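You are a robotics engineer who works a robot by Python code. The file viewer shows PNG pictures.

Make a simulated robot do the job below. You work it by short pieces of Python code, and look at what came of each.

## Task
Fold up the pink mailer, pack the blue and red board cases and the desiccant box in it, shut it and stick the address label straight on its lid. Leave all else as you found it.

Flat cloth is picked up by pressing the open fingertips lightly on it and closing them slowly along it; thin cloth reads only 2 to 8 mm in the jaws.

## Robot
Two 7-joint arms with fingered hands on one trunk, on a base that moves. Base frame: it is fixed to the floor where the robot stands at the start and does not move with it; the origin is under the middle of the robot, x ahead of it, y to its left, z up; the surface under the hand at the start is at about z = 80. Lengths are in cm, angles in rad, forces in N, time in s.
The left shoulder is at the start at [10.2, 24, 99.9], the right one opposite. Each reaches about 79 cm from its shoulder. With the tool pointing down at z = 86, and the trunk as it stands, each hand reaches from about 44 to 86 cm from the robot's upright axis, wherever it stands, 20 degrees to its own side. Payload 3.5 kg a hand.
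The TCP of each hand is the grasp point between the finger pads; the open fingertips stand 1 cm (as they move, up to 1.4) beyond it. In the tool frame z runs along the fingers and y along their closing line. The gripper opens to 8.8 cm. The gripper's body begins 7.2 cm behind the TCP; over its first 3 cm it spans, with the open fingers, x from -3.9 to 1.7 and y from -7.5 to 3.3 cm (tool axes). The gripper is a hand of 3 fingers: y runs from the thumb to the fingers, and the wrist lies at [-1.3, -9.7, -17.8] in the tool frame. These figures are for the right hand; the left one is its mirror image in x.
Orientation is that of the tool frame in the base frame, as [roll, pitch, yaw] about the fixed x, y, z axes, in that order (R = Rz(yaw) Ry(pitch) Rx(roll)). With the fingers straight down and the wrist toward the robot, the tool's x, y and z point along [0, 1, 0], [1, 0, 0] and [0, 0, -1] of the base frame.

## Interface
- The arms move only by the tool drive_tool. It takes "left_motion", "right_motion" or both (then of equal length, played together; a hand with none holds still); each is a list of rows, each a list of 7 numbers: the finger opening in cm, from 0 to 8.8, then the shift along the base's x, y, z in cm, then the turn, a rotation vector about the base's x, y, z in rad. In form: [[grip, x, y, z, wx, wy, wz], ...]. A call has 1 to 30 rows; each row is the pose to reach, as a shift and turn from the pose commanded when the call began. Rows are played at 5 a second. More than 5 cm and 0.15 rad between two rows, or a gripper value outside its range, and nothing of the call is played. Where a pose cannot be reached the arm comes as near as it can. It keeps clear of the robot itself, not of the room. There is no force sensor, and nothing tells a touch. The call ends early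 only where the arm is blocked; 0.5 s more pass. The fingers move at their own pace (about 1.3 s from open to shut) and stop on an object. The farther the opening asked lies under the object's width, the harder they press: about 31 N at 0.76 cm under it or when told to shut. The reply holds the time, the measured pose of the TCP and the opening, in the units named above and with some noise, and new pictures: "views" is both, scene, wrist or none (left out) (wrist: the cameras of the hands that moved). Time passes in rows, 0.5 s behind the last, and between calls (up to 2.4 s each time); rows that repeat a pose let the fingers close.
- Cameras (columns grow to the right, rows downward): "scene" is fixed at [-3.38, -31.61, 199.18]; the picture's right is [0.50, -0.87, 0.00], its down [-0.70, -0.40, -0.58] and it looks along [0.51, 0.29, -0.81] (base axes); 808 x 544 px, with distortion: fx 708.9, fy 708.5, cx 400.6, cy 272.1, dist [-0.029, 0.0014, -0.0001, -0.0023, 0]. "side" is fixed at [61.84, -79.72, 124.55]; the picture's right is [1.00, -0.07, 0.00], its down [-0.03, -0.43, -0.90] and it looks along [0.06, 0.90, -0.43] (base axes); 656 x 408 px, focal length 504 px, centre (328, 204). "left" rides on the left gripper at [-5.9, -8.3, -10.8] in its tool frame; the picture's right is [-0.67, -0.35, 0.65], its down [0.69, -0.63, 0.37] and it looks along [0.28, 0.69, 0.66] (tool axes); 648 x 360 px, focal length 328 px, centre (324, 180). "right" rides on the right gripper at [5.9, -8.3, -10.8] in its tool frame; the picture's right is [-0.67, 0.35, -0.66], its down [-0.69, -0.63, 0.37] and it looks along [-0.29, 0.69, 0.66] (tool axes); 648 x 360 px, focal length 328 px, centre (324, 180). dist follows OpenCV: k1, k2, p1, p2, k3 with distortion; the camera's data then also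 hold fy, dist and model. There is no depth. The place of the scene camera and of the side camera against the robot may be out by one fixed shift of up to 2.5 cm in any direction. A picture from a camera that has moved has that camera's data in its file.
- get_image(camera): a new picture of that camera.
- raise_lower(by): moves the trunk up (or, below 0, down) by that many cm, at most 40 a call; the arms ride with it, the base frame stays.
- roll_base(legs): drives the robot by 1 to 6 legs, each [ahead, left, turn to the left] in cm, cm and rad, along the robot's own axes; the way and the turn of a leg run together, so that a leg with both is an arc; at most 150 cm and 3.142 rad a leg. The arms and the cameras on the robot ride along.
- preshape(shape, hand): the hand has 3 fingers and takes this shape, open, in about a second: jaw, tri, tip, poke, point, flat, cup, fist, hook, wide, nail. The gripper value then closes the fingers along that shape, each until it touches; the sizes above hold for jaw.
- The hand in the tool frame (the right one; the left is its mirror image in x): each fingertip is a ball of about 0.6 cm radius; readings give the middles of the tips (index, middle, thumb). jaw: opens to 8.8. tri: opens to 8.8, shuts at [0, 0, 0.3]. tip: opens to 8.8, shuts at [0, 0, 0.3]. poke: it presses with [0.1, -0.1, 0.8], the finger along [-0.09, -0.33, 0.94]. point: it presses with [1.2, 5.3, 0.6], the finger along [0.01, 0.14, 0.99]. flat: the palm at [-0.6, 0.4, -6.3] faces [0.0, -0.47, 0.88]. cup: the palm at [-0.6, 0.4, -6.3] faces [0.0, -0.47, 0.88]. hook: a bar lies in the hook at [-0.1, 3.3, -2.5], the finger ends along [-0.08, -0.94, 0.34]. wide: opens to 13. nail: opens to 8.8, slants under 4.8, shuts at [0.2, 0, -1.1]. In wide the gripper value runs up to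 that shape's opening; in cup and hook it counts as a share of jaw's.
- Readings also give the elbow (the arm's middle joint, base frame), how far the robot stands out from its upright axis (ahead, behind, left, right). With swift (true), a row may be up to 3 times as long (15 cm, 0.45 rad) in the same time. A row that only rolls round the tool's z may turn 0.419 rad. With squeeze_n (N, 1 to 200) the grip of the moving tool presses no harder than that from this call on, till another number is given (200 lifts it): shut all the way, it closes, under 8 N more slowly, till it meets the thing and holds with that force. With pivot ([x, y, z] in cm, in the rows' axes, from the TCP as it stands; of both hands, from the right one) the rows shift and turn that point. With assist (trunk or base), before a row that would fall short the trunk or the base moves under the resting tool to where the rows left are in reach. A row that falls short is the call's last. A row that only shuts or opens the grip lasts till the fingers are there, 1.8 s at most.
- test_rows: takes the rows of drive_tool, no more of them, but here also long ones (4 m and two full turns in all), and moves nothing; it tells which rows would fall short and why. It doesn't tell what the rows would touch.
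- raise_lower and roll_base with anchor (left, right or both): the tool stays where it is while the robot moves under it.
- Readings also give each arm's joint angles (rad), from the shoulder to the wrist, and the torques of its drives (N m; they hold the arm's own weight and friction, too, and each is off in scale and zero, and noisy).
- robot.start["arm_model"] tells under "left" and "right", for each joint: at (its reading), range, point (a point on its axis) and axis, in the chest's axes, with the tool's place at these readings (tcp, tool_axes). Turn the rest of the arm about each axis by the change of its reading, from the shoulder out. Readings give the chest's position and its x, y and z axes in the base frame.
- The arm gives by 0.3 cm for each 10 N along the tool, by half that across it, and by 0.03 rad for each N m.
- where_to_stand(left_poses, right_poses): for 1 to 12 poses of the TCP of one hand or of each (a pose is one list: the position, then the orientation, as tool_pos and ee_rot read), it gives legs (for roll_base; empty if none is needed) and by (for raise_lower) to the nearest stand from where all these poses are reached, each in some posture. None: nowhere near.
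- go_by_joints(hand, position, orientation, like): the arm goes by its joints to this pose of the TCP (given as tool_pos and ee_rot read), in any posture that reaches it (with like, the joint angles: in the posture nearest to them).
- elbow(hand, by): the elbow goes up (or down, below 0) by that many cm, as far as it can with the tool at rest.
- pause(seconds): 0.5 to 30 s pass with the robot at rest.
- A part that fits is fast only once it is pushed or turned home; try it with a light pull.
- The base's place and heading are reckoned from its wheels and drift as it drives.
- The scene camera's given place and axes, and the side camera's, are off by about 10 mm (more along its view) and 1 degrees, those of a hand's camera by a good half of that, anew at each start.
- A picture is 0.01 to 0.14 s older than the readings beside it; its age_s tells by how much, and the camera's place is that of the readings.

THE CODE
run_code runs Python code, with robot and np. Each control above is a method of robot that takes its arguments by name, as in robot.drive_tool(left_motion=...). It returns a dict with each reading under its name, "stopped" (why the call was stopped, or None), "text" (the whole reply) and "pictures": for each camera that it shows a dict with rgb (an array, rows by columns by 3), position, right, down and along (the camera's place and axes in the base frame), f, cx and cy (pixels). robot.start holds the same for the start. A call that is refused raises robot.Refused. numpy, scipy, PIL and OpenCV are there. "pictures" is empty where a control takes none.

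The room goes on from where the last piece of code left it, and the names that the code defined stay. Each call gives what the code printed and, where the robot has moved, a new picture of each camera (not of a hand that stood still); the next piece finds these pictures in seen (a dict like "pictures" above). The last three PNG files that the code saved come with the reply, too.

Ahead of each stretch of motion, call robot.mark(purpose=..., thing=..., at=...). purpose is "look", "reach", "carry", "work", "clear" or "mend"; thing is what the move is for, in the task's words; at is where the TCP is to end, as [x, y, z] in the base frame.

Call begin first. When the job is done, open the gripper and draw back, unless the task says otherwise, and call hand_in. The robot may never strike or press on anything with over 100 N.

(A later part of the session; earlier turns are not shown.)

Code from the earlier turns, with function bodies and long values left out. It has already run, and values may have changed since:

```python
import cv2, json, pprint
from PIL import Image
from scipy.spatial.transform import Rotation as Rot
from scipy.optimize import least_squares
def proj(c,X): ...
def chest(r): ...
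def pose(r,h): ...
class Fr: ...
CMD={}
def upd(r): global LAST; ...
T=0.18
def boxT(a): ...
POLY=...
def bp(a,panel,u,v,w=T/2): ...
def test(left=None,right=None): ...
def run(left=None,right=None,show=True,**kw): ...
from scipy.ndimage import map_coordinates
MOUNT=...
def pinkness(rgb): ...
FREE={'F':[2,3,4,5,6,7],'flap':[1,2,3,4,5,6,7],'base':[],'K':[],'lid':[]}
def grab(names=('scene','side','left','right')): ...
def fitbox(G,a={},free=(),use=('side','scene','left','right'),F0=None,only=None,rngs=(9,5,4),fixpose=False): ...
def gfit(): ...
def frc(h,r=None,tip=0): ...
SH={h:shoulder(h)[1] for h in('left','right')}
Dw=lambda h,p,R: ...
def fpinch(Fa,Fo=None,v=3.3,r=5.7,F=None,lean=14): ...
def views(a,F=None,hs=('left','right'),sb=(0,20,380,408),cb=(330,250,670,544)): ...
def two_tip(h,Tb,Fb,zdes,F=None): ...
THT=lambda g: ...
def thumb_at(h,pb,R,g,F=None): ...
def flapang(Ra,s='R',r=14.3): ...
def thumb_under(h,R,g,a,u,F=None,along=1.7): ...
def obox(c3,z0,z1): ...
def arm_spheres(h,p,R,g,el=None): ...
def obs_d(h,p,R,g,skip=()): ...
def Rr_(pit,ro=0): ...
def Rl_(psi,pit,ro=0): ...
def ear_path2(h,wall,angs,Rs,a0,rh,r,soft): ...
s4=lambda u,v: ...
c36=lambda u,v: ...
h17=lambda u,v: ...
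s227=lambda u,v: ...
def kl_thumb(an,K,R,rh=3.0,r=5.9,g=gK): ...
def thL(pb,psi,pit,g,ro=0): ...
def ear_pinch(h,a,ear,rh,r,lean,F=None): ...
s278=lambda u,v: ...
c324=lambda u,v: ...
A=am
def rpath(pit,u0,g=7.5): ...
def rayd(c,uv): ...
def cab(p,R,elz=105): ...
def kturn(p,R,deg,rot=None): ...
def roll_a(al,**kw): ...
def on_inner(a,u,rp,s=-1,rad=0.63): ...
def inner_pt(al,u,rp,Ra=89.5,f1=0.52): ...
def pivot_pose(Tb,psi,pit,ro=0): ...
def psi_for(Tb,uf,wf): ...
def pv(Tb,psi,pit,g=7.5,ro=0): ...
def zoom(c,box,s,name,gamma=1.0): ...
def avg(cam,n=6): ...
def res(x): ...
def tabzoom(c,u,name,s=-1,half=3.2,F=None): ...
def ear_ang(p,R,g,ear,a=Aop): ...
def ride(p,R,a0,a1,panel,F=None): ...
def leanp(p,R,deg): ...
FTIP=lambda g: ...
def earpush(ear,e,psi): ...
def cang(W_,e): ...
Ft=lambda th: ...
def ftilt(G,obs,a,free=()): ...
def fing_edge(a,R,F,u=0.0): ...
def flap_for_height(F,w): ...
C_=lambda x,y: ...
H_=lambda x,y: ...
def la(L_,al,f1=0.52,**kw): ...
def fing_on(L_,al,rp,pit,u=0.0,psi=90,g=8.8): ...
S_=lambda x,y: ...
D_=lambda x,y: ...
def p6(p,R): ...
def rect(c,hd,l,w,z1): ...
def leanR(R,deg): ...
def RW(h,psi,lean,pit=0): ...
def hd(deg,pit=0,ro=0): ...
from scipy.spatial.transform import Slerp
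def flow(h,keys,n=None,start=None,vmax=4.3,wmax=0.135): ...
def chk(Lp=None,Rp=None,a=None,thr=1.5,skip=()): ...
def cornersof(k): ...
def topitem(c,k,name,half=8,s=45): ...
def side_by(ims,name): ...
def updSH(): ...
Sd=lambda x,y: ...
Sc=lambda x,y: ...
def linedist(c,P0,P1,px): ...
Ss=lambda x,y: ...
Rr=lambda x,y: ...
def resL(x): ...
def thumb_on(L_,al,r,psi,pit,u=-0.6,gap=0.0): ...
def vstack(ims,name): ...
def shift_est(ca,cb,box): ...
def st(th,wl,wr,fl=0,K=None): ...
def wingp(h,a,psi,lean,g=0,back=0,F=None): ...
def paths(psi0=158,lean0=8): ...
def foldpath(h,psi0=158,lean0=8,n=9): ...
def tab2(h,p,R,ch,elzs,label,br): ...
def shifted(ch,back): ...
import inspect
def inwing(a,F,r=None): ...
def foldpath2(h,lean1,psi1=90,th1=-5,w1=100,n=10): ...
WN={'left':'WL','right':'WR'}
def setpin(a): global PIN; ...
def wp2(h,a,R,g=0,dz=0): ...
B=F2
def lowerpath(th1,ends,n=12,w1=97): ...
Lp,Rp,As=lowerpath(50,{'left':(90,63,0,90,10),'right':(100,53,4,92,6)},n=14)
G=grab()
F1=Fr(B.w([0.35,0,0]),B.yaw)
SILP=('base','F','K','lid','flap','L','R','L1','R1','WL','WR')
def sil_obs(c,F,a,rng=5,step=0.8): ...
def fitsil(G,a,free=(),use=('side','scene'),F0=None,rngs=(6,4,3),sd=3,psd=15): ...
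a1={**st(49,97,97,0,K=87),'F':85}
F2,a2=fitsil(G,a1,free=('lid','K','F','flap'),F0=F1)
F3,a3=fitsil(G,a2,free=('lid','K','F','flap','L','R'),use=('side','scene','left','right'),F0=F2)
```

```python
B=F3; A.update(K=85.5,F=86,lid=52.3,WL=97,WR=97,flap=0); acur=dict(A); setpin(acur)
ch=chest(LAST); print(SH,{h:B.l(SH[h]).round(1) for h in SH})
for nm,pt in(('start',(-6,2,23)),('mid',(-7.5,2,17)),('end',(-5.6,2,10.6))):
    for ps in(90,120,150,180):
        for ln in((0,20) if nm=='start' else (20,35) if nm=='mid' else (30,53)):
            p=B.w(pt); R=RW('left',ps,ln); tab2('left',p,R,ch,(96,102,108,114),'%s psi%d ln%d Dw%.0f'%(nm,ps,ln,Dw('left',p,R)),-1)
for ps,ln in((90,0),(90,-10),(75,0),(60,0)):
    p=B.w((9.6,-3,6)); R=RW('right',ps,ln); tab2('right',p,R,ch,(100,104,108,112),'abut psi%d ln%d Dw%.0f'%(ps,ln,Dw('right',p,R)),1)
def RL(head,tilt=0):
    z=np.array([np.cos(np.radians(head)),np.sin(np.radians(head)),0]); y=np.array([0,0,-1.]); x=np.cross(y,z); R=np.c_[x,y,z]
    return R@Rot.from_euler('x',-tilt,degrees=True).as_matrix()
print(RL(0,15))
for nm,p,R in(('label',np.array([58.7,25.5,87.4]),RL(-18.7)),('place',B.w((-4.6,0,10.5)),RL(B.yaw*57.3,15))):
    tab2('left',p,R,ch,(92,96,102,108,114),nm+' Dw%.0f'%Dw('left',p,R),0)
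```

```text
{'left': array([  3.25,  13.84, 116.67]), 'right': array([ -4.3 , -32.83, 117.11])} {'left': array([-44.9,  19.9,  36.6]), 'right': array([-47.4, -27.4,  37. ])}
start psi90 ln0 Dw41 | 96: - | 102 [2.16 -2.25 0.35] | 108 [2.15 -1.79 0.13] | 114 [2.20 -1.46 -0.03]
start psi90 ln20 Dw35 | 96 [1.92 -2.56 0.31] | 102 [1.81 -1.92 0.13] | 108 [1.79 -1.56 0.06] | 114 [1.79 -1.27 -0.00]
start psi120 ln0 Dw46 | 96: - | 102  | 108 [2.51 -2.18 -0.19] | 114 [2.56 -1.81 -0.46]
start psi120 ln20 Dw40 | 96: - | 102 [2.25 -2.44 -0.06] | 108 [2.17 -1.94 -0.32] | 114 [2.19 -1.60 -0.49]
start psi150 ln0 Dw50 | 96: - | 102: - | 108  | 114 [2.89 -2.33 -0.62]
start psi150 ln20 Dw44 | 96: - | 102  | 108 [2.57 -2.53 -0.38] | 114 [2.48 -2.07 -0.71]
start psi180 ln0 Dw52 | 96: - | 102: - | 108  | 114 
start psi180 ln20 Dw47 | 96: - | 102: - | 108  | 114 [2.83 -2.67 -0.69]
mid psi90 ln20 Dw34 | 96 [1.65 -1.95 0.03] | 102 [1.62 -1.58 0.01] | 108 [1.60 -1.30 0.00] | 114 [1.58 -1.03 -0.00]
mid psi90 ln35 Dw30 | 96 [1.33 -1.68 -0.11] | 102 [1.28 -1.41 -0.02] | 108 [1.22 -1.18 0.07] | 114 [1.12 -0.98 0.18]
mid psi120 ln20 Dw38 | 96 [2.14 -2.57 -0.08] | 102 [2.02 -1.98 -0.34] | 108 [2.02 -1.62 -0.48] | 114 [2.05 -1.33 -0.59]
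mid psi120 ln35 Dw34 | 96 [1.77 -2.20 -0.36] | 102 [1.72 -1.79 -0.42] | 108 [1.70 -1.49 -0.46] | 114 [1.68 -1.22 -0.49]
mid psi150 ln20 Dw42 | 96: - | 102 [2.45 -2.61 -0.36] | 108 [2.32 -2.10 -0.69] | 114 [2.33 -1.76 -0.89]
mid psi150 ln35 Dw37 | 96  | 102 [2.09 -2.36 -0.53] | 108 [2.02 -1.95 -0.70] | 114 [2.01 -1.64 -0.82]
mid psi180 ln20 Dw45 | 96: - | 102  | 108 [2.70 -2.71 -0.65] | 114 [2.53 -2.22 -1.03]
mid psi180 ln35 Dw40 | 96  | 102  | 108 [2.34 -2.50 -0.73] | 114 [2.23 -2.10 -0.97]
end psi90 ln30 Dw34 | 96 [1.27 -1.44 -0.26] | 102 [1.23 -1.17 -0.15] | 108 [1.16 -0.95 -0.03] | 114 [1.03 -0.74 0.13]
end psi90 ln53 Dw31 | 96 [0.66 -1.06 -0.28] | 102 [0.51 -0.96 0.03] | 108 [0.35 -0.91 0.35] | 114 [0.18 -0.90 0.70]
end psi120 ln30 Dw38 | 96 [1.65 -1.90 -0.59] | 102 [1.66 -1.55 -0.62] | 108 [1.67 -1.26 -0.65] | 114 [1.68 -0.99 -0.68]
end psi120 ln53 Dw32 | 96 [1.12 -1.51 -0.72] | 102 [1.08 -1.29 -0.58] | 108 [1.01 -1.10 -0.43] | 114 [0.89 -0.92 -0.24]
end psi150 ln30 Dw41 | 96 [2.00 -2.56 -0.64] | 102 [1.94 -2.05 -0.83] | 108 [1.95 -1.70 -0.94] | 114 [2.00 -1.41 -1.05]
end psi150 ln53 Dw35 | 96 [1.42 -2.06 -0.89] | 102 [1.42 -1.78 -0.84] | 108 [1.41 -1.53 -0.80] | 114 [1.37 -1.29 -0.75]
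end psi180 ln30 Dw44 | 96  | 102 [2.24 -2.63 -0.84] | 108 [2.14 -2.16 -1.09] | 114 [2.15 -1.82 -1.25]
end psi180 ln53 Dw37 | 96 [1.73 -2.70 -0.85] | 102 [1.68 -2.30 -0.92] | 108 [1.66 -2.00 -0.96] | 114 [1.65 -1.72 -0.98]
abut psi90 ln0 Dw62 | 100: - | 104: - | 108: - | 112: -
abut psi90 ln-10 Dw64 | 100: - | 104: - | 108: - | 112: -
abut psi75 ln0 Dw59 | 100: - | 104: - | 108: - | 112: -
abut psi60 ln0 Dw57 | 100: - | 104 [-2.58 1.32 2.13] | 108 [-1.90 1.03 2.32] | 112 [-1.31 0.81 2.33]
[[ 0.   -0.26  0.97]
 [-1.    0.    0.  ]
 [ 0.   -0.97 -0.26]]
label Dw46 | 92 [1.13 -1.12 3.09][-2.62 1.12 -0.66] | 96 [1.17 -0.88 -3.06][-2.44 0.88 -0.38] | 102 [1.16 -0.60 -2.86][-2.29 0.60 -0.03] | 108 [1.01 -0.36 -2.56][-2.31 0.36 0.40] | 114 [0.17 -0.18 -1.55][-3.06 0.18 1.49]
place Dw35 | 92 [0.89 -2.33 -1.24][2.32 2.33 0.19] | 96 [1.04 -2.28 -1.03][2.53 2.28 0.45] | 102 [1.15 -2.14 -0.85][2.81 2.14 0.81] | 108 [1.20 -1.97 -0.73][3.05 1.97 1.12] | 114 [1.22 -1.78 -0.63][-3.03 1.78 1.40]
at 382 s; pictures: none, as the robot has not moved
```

```python
Lp=[(CMD['left'][0]+B.R@[0,0.55,0],CMD['left'][1],0)]; Rp=[(CMD['right'][0]+B.R@[0,-0.6,0],CMD['right'][1],0)]
Lp+=[(*Lp[0][:2],2.8)]; Rp+=[(*Rp[0][:2],2.8)]
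robot.mark(purpose='clear',thing='side wings of the mailer lid',at=[float(x) for x in Lp[-1][0]])
r=run(Lp,Rp)
G=grab()
F3,a3=fitsil(G,{**A,'WL':89,'WR':89},free=('lid','K','F','flap','L','R'),use=('side','scene','left','right'))
views(a3,F3); inwing(a3,F3)
```

```text
NOTE ["left joints allow a turn about the tool's z of: [4.014, -1.222]", "right joints allow a turn about the tool's z of: [0.349, -3.142]"]
t 383.3 stopped None
left jaw tcp [-3.37 11.04 11.61] err(B) [-0.59  0.16  0.29] rot [0.12 0.09 0.52] open 2.61
   tips [[-3.29, 9.03, 11.05], [-2.65, 9.06, 12.21], [-3.09, 13.02, 11.48]] tool [[-0.46, 2.01, 0.32], [0.86, 1.98, 0.36], [0.01, -1.98, 0.31]]
   q [0.208, 0.71, -0.307, 2.222, 0.869, -0.869, -0.927] tau [5.57, 4.93, 4.41, 4.07, 0.06, 0.46, 0.02] elb [10.43, 31.82, 93.07]
right wide tcp [ -2.88 -11.06  11.62] err(B) [-0.3   0.13 -0.03] rot [ 0.12 -0.14 -0.1 ] open 2.79
   tips [[-3.24, -9.13, 10.75], [-2.41, -9.07, 11.91], [-2.35, -13.14, 11.74]] tool [[0.58, 2.03, 0.37], [-0.84, 1.86, 0.32], [-0.06, -2.14, 0.21]]
   q [0.819, 0.812, -0.85, 2.047, -2.618, 0.916, 2.039] tau [9.68, 4.55, 6.09, 2.02, -0.08, -0.41, 0.0] elb [11.59, -53.36, 101.31]
n 549 rms 0.90 vs B [-0.01  0.03  0.  ] 0.15 {'lid': 24.2, 'K': 84.3, 'F': 86.6, 'flap': -1.0, 'L': 88.8, 'R': 87.7} theta 18.5
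left [[7.01, 10.34, 2.56], [7.9, 9.37, 2.52], [7.35, 10.07, -1.43]]
right [[6.72, -10.43, 2.42], [7.56, -9.28, 2.46], [7.38, -9.36, -1.61]]
at 383 s; pictures: scene, right, left, side, s.png, c.png, h.png
```

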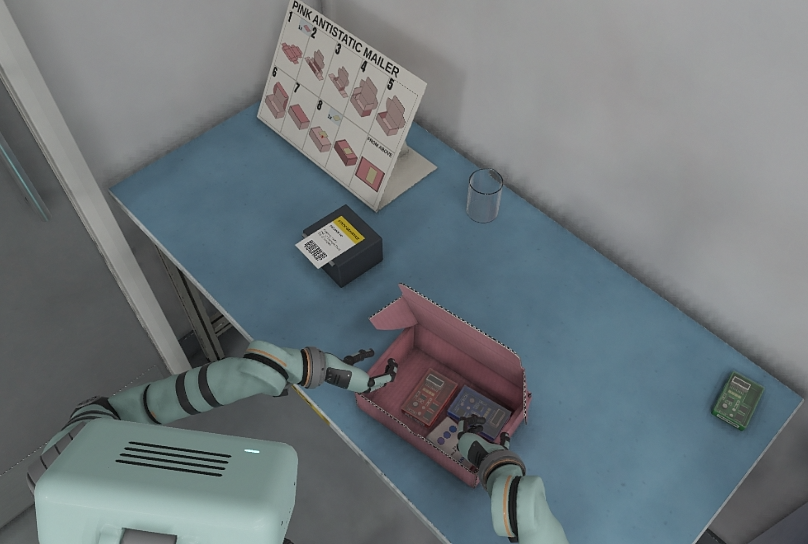

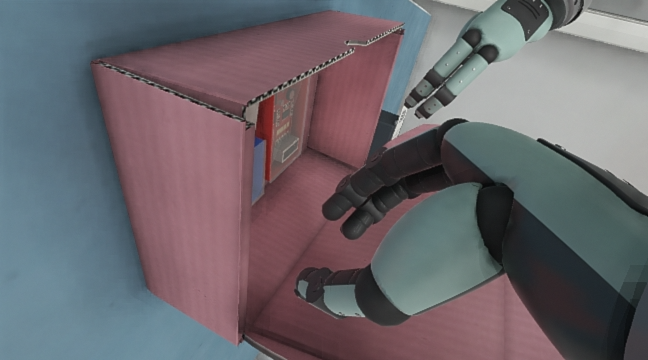

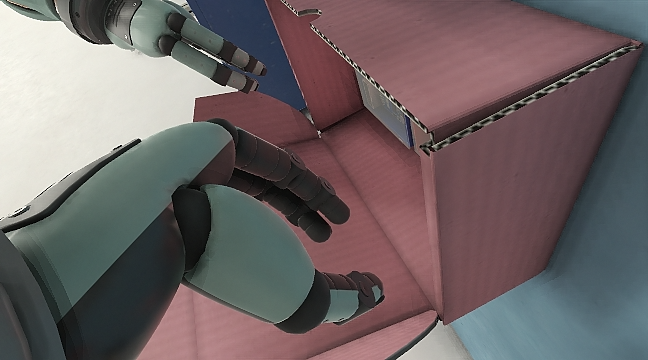

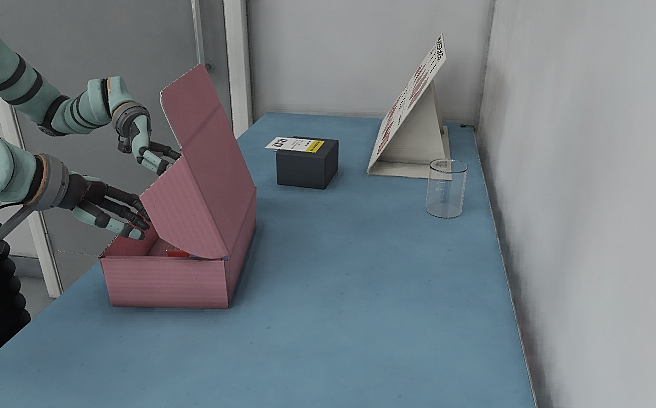

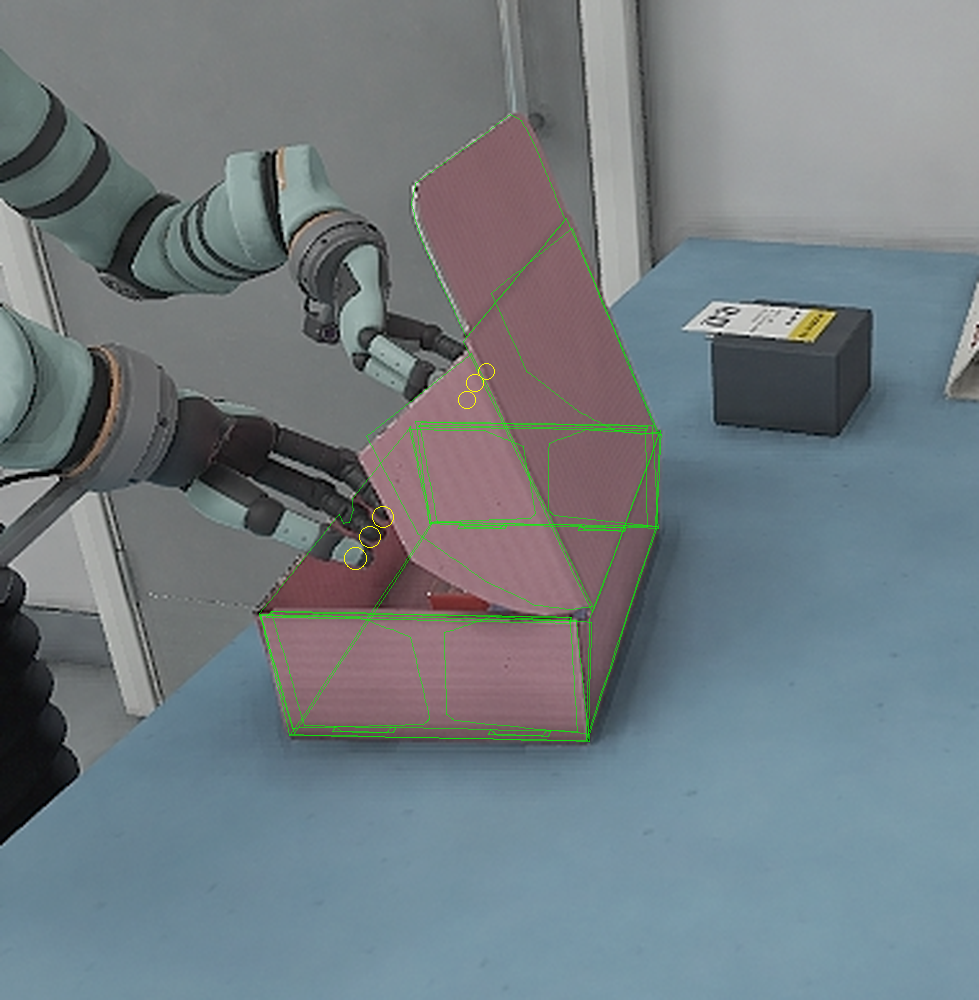

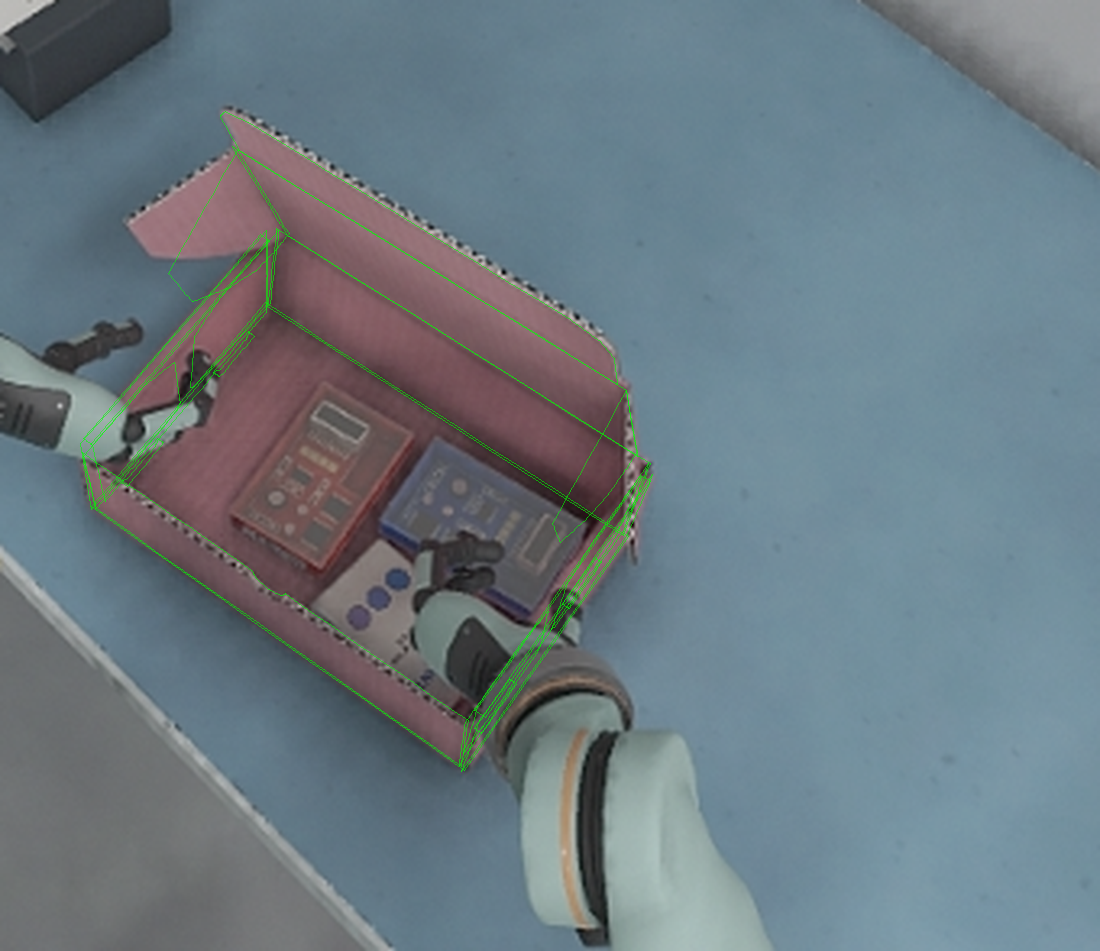

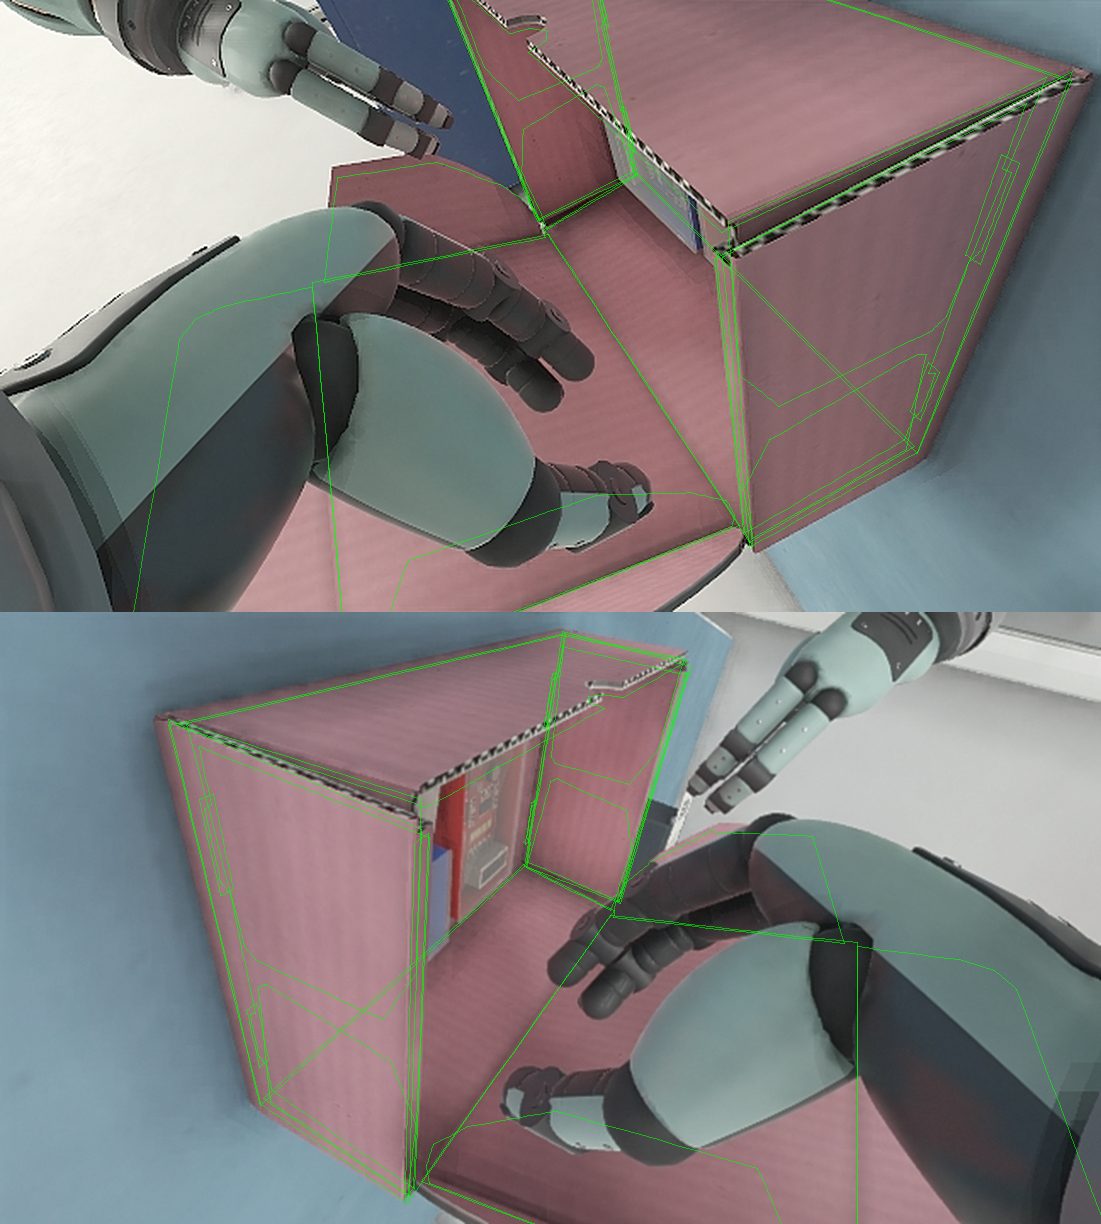

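```python
F3,a3=fitsil(G,{**a3,'WL':60,'WR':55},free=('lid','K','F','flap','WL','WR'),use=('side','scene','left','right'),F0=F3)
views(a3,F3)
B=F3; A.update({k:a3[k] for k in('lid','K','F','flap','WL','WR','L','R')}); a0=dict(A); th0=A['K']+A['lid']-90
im=zoom(G['scene'],(250,0,440,215),'card.png',5) if False else None
Image.fromarray(G['scene']['rgb'][0:215,250:440]).resize((950,1075),Image.LANCZOS).save('card.png')
```

```text
n 610 rms 0.80 vs B [0.   0.04 0.  ] -0.03 {'lid': 22.6, 'K': 85.4, 'F': 86.8, 'flap': -0.5, 'WL': 61.1, 'WR': 58.8} theta 18.0
at 383 s; pictures: c.png, h.png, card.png
```

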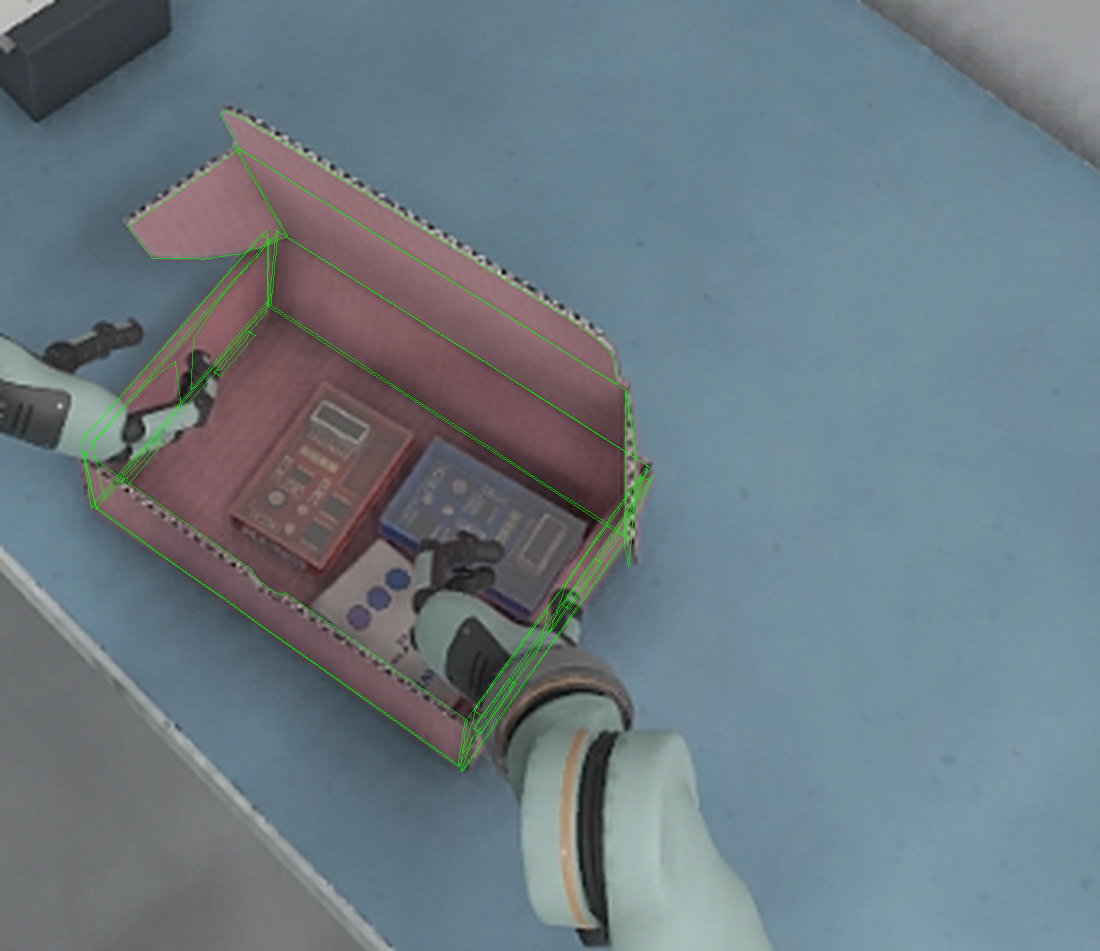

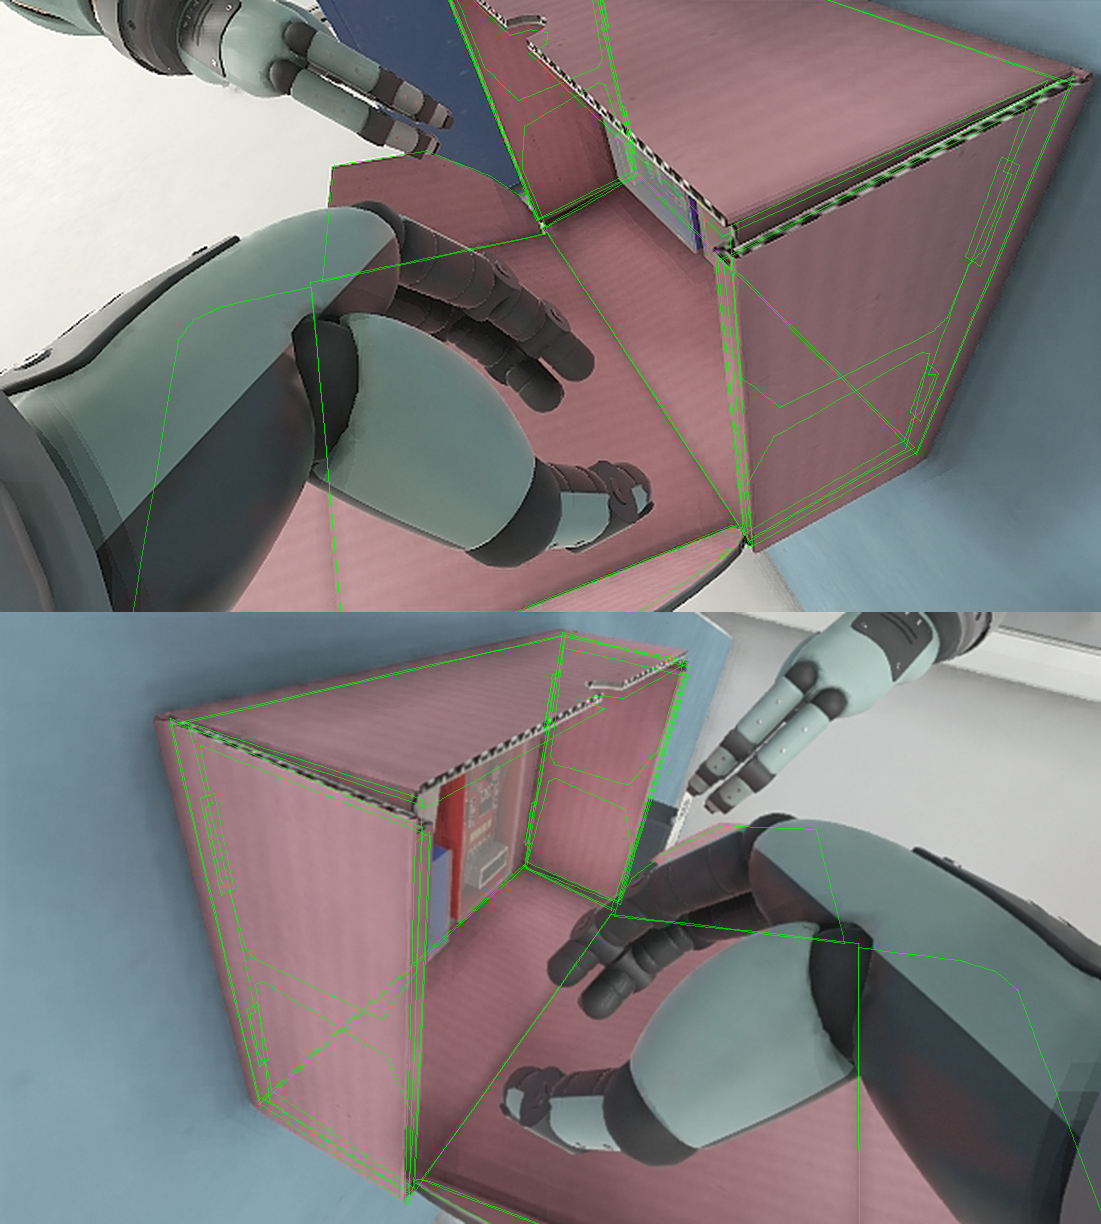

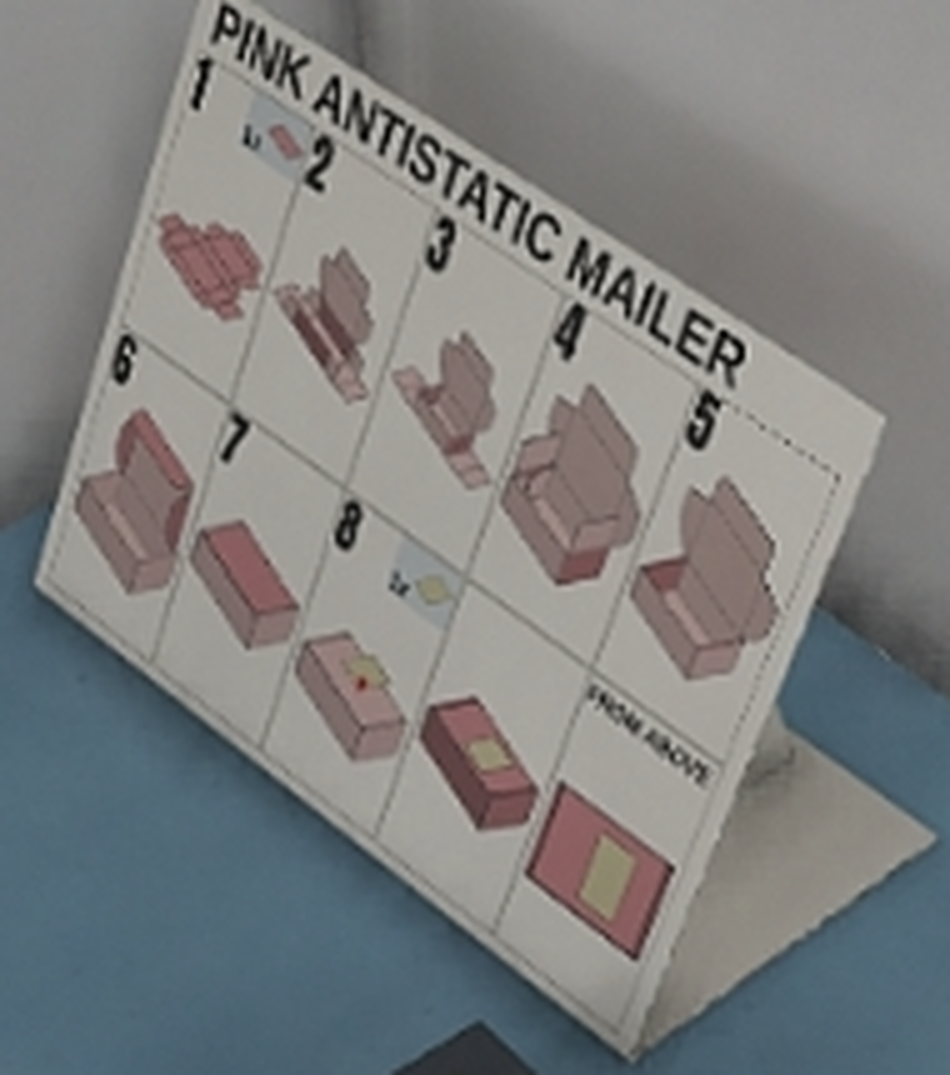

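```python
def RWing(h,a,rho,wv=None):
    th=a['K']+a['lid']-90; k=WN[h]; wv=a[k] if wv is None else wv
    return ride(B.o,RW(h,90,th+rho),{**a,k:90},{**a,k:wv},k)[1]
def wpt(h,a,R,s=11.2,d=4.7,w=T/2,g=0):
    sg=1 if h=='left' else -1
    return (B.w(bp(a,WN[h],15.7+s,sg*(11.3+d),w))-R@np.array([0,0,0.3]),R,g)
RHO={'left':26,'right':6}
ERR={h:pose(LAST,h)[0]-CMD[h][0] for h in CMD}; print({h:ERR[h]@B.R for h in ERR})
P={}
for h in CMD:
    R=RWing(h,a0,RHO[h],a0[WN[h]]+5); sg=1 if h=='left' else -1
    k3=wpt(h,a0,R,g=3.0); k2=wpt(h,a0,R,12.3,9.0,g=3.0)
    Rm=Slerp([0,1],Rot.from_matrix([CMD[h][1],R]))(0.45).as_matrix()
    k1=(B.w((-3.6,sg*14.0,14.3)),Rm,3.0)
    off=B.R@np.array([0.35,0,-0.2])
    P[h]=flow(h,[k1,(k2[0]+off,R,3.0),(k3[0]+off,R,3.0)])
n=max(len(P[h]) for h in P); print(n,[len(P[h]) for h in P])
chk(P['left'],P['right'],a0,thr=1.3); test(P['left'],P['right'])
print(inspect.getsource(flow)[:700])
```

```text
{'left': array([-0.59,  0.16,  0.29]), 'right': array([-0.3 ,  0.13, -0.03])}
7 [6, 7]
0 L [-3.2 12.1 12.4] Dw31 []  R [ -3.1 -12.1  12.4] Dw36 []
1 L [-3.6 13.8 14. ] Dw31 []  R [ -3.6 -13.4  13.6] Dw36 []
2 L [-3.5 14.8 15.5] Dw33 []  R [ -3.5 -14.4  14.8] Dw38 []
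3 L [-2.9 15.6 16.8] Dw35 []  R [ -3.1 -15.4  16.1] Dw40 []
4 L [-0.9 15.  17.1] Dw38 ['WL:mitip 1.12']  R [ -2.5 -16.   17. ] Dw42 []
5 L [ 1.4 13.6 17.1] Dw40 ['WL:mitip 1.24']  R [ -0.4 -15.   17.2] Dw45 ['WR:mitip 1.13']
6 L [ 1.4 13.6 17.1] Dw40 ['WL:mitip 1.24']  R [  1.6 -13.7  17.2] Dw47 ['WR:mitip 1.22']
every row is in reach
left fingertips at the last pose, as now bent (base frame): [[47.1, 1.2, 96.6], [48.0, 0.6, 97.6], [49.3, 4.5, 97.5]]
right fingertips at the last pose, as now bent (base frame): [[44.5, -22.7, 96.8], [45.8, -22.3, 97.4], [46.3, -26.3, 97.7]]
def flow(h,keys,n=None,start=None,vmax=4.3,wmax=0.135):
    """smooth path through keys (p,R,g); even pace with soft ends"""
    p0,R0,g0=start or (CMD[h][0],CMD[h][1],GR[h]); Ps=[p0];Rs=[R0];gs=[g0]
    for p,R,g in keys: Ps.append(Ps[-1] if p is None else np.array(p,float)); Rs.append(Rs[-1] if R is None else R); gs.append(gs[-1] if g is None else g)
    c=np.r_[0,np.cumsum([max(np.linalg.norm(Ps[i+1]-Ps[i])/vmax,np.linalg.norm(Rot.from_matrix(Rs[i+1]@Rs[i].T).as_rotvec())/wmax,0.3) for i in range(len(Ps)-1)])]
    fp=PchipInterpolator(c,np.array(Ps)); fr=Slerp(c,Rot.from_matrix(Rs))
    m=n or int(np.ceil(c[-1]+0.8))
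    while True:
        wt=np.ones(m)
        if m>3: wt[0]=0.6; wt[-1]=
at 383 s; pictures: scene, side
```

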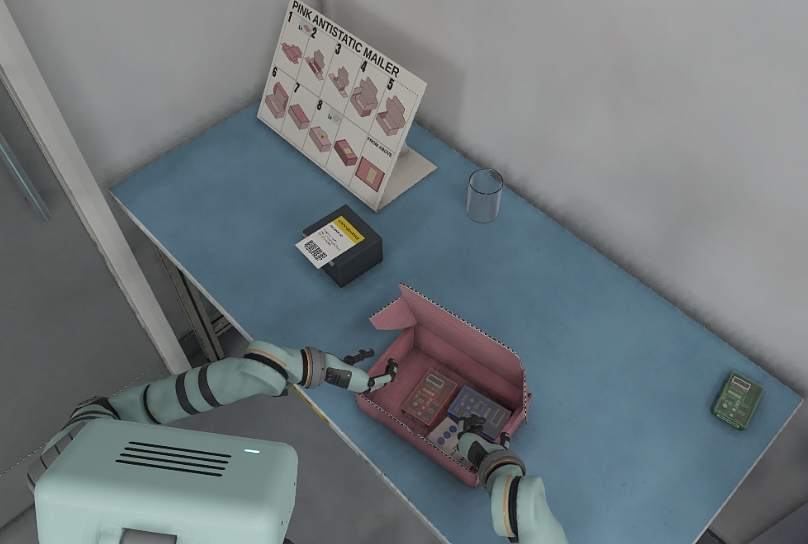

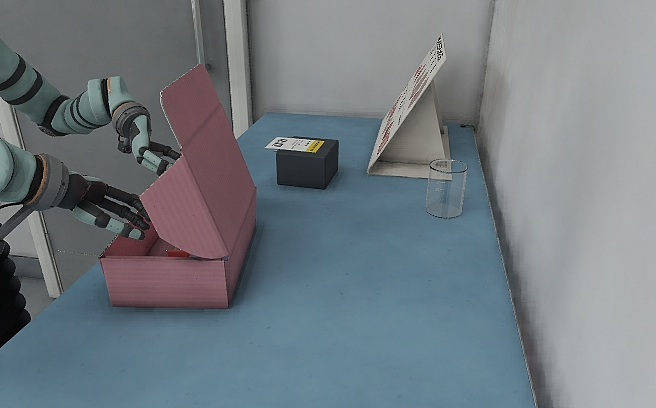

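```python
for h in CMD:
    R=RWing(h,a0,RHO[h],a0[WN[h]]+5); sg=1 if h=='left' else -1
    k3=wpt(h,a0,R,g=3.0); k2=wpt(h,a0,R,12.3,9.0,g=3.0)
    Rm=Slerp([0,1],Rot.from_matrix([CMD[h][1],R]))(0.45).as_matrix(); off=B.R@np.array([0.35,0,-0.2])
    P[h]=flow(h,[(B.w((-3.6,sg*14.0,14.3)),Rm,3.0),(k2[0]+off,R,3.0),(k3[0]+off,R,3.0)],n=8); P[h]+=[(*P[h][-1][:2],0)]
robot.mark(purpose='mend',thing='side wings of the mailer lid',at=[float(x) for x in P['left'][-1][0]])
r=run(P['left'],P['right'],squeeze_n=12)
G=grab()
F3,a3=fitsil(G,a0,free=('lid','K','flap','WL','WR'),use=('side','scene','left','right'))
views(a3,F3); inwing(a3,F3)
```

```text
NOTE ["left joints allow a turn about the tool's z of: [4.189, -2.269]", "right joints allow a turn about the tool's z of: [1.222, -4.014]"]
t 387.3 stopped None
left jaw tcp [ 1.18 13.81 17.54] err(B) [-0.26  0.19  0.43] rot [0.02 0.01 0.28] open 0.0
   tips [[0.81, 13.67, 16.93], [1.79, 12.87, 17.84], [1.45, 14.3, 17.41]] tool [[-0.6, 0.35, 0.22], [0.93, 0.59, 0.35], [-0.09, -0.53, 0.19]]
   q [0.752, 1.103, -0.478, 1.883, 1.944, -1.197, -1.203] tau [10.26, 7.27, 6.91, 1.44, 0.21, 0.45, 0.01] elb [22.38, 35.45, 106.94]
right wide tcp [  1.5  -13.65  17.45] err(B) [-0.12  0.1   0.25] rot [ 0.01 -0.35 -0.21] open 0.0
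   tips [[0.91, -14.02, 16.77], [2.14, -12.88, 17.46], [1.85, -14.52, 17.32]] tool [[0.9, 0.0, 0.37], [-0.86, 0.42, 0.28], [0.14, -0.91, 0.22]]
   q [1.321, 0.81, -0.97, 1.52, -1.801, 1.408, 1.405] tau [12.85, 5.33, 6.46, 0.37, 0.22, -0.09, 0.01] elb [19.59, -50.64, 112.45]
n 714 rms 0.77 vs B [-0.13  0.02  0.  ] -0.11 {'lid': 23.0, 'K': 84.8, 'flap': 0.2, 'WL': 60.5, 'WR': 64.5} theta 17.7
left [[11.17, 5.21, 0.33], [11.73, 3.77, 0.43], [11.43, 4.86, -0.59]]
right [[10.97, -5.29, -0.42], [11.26, -3.56, 0.02], [11.21, -4.54, -1.32]]
at 387 s; pictures: scene, right, left, side, s.png, c.png, h.png
```

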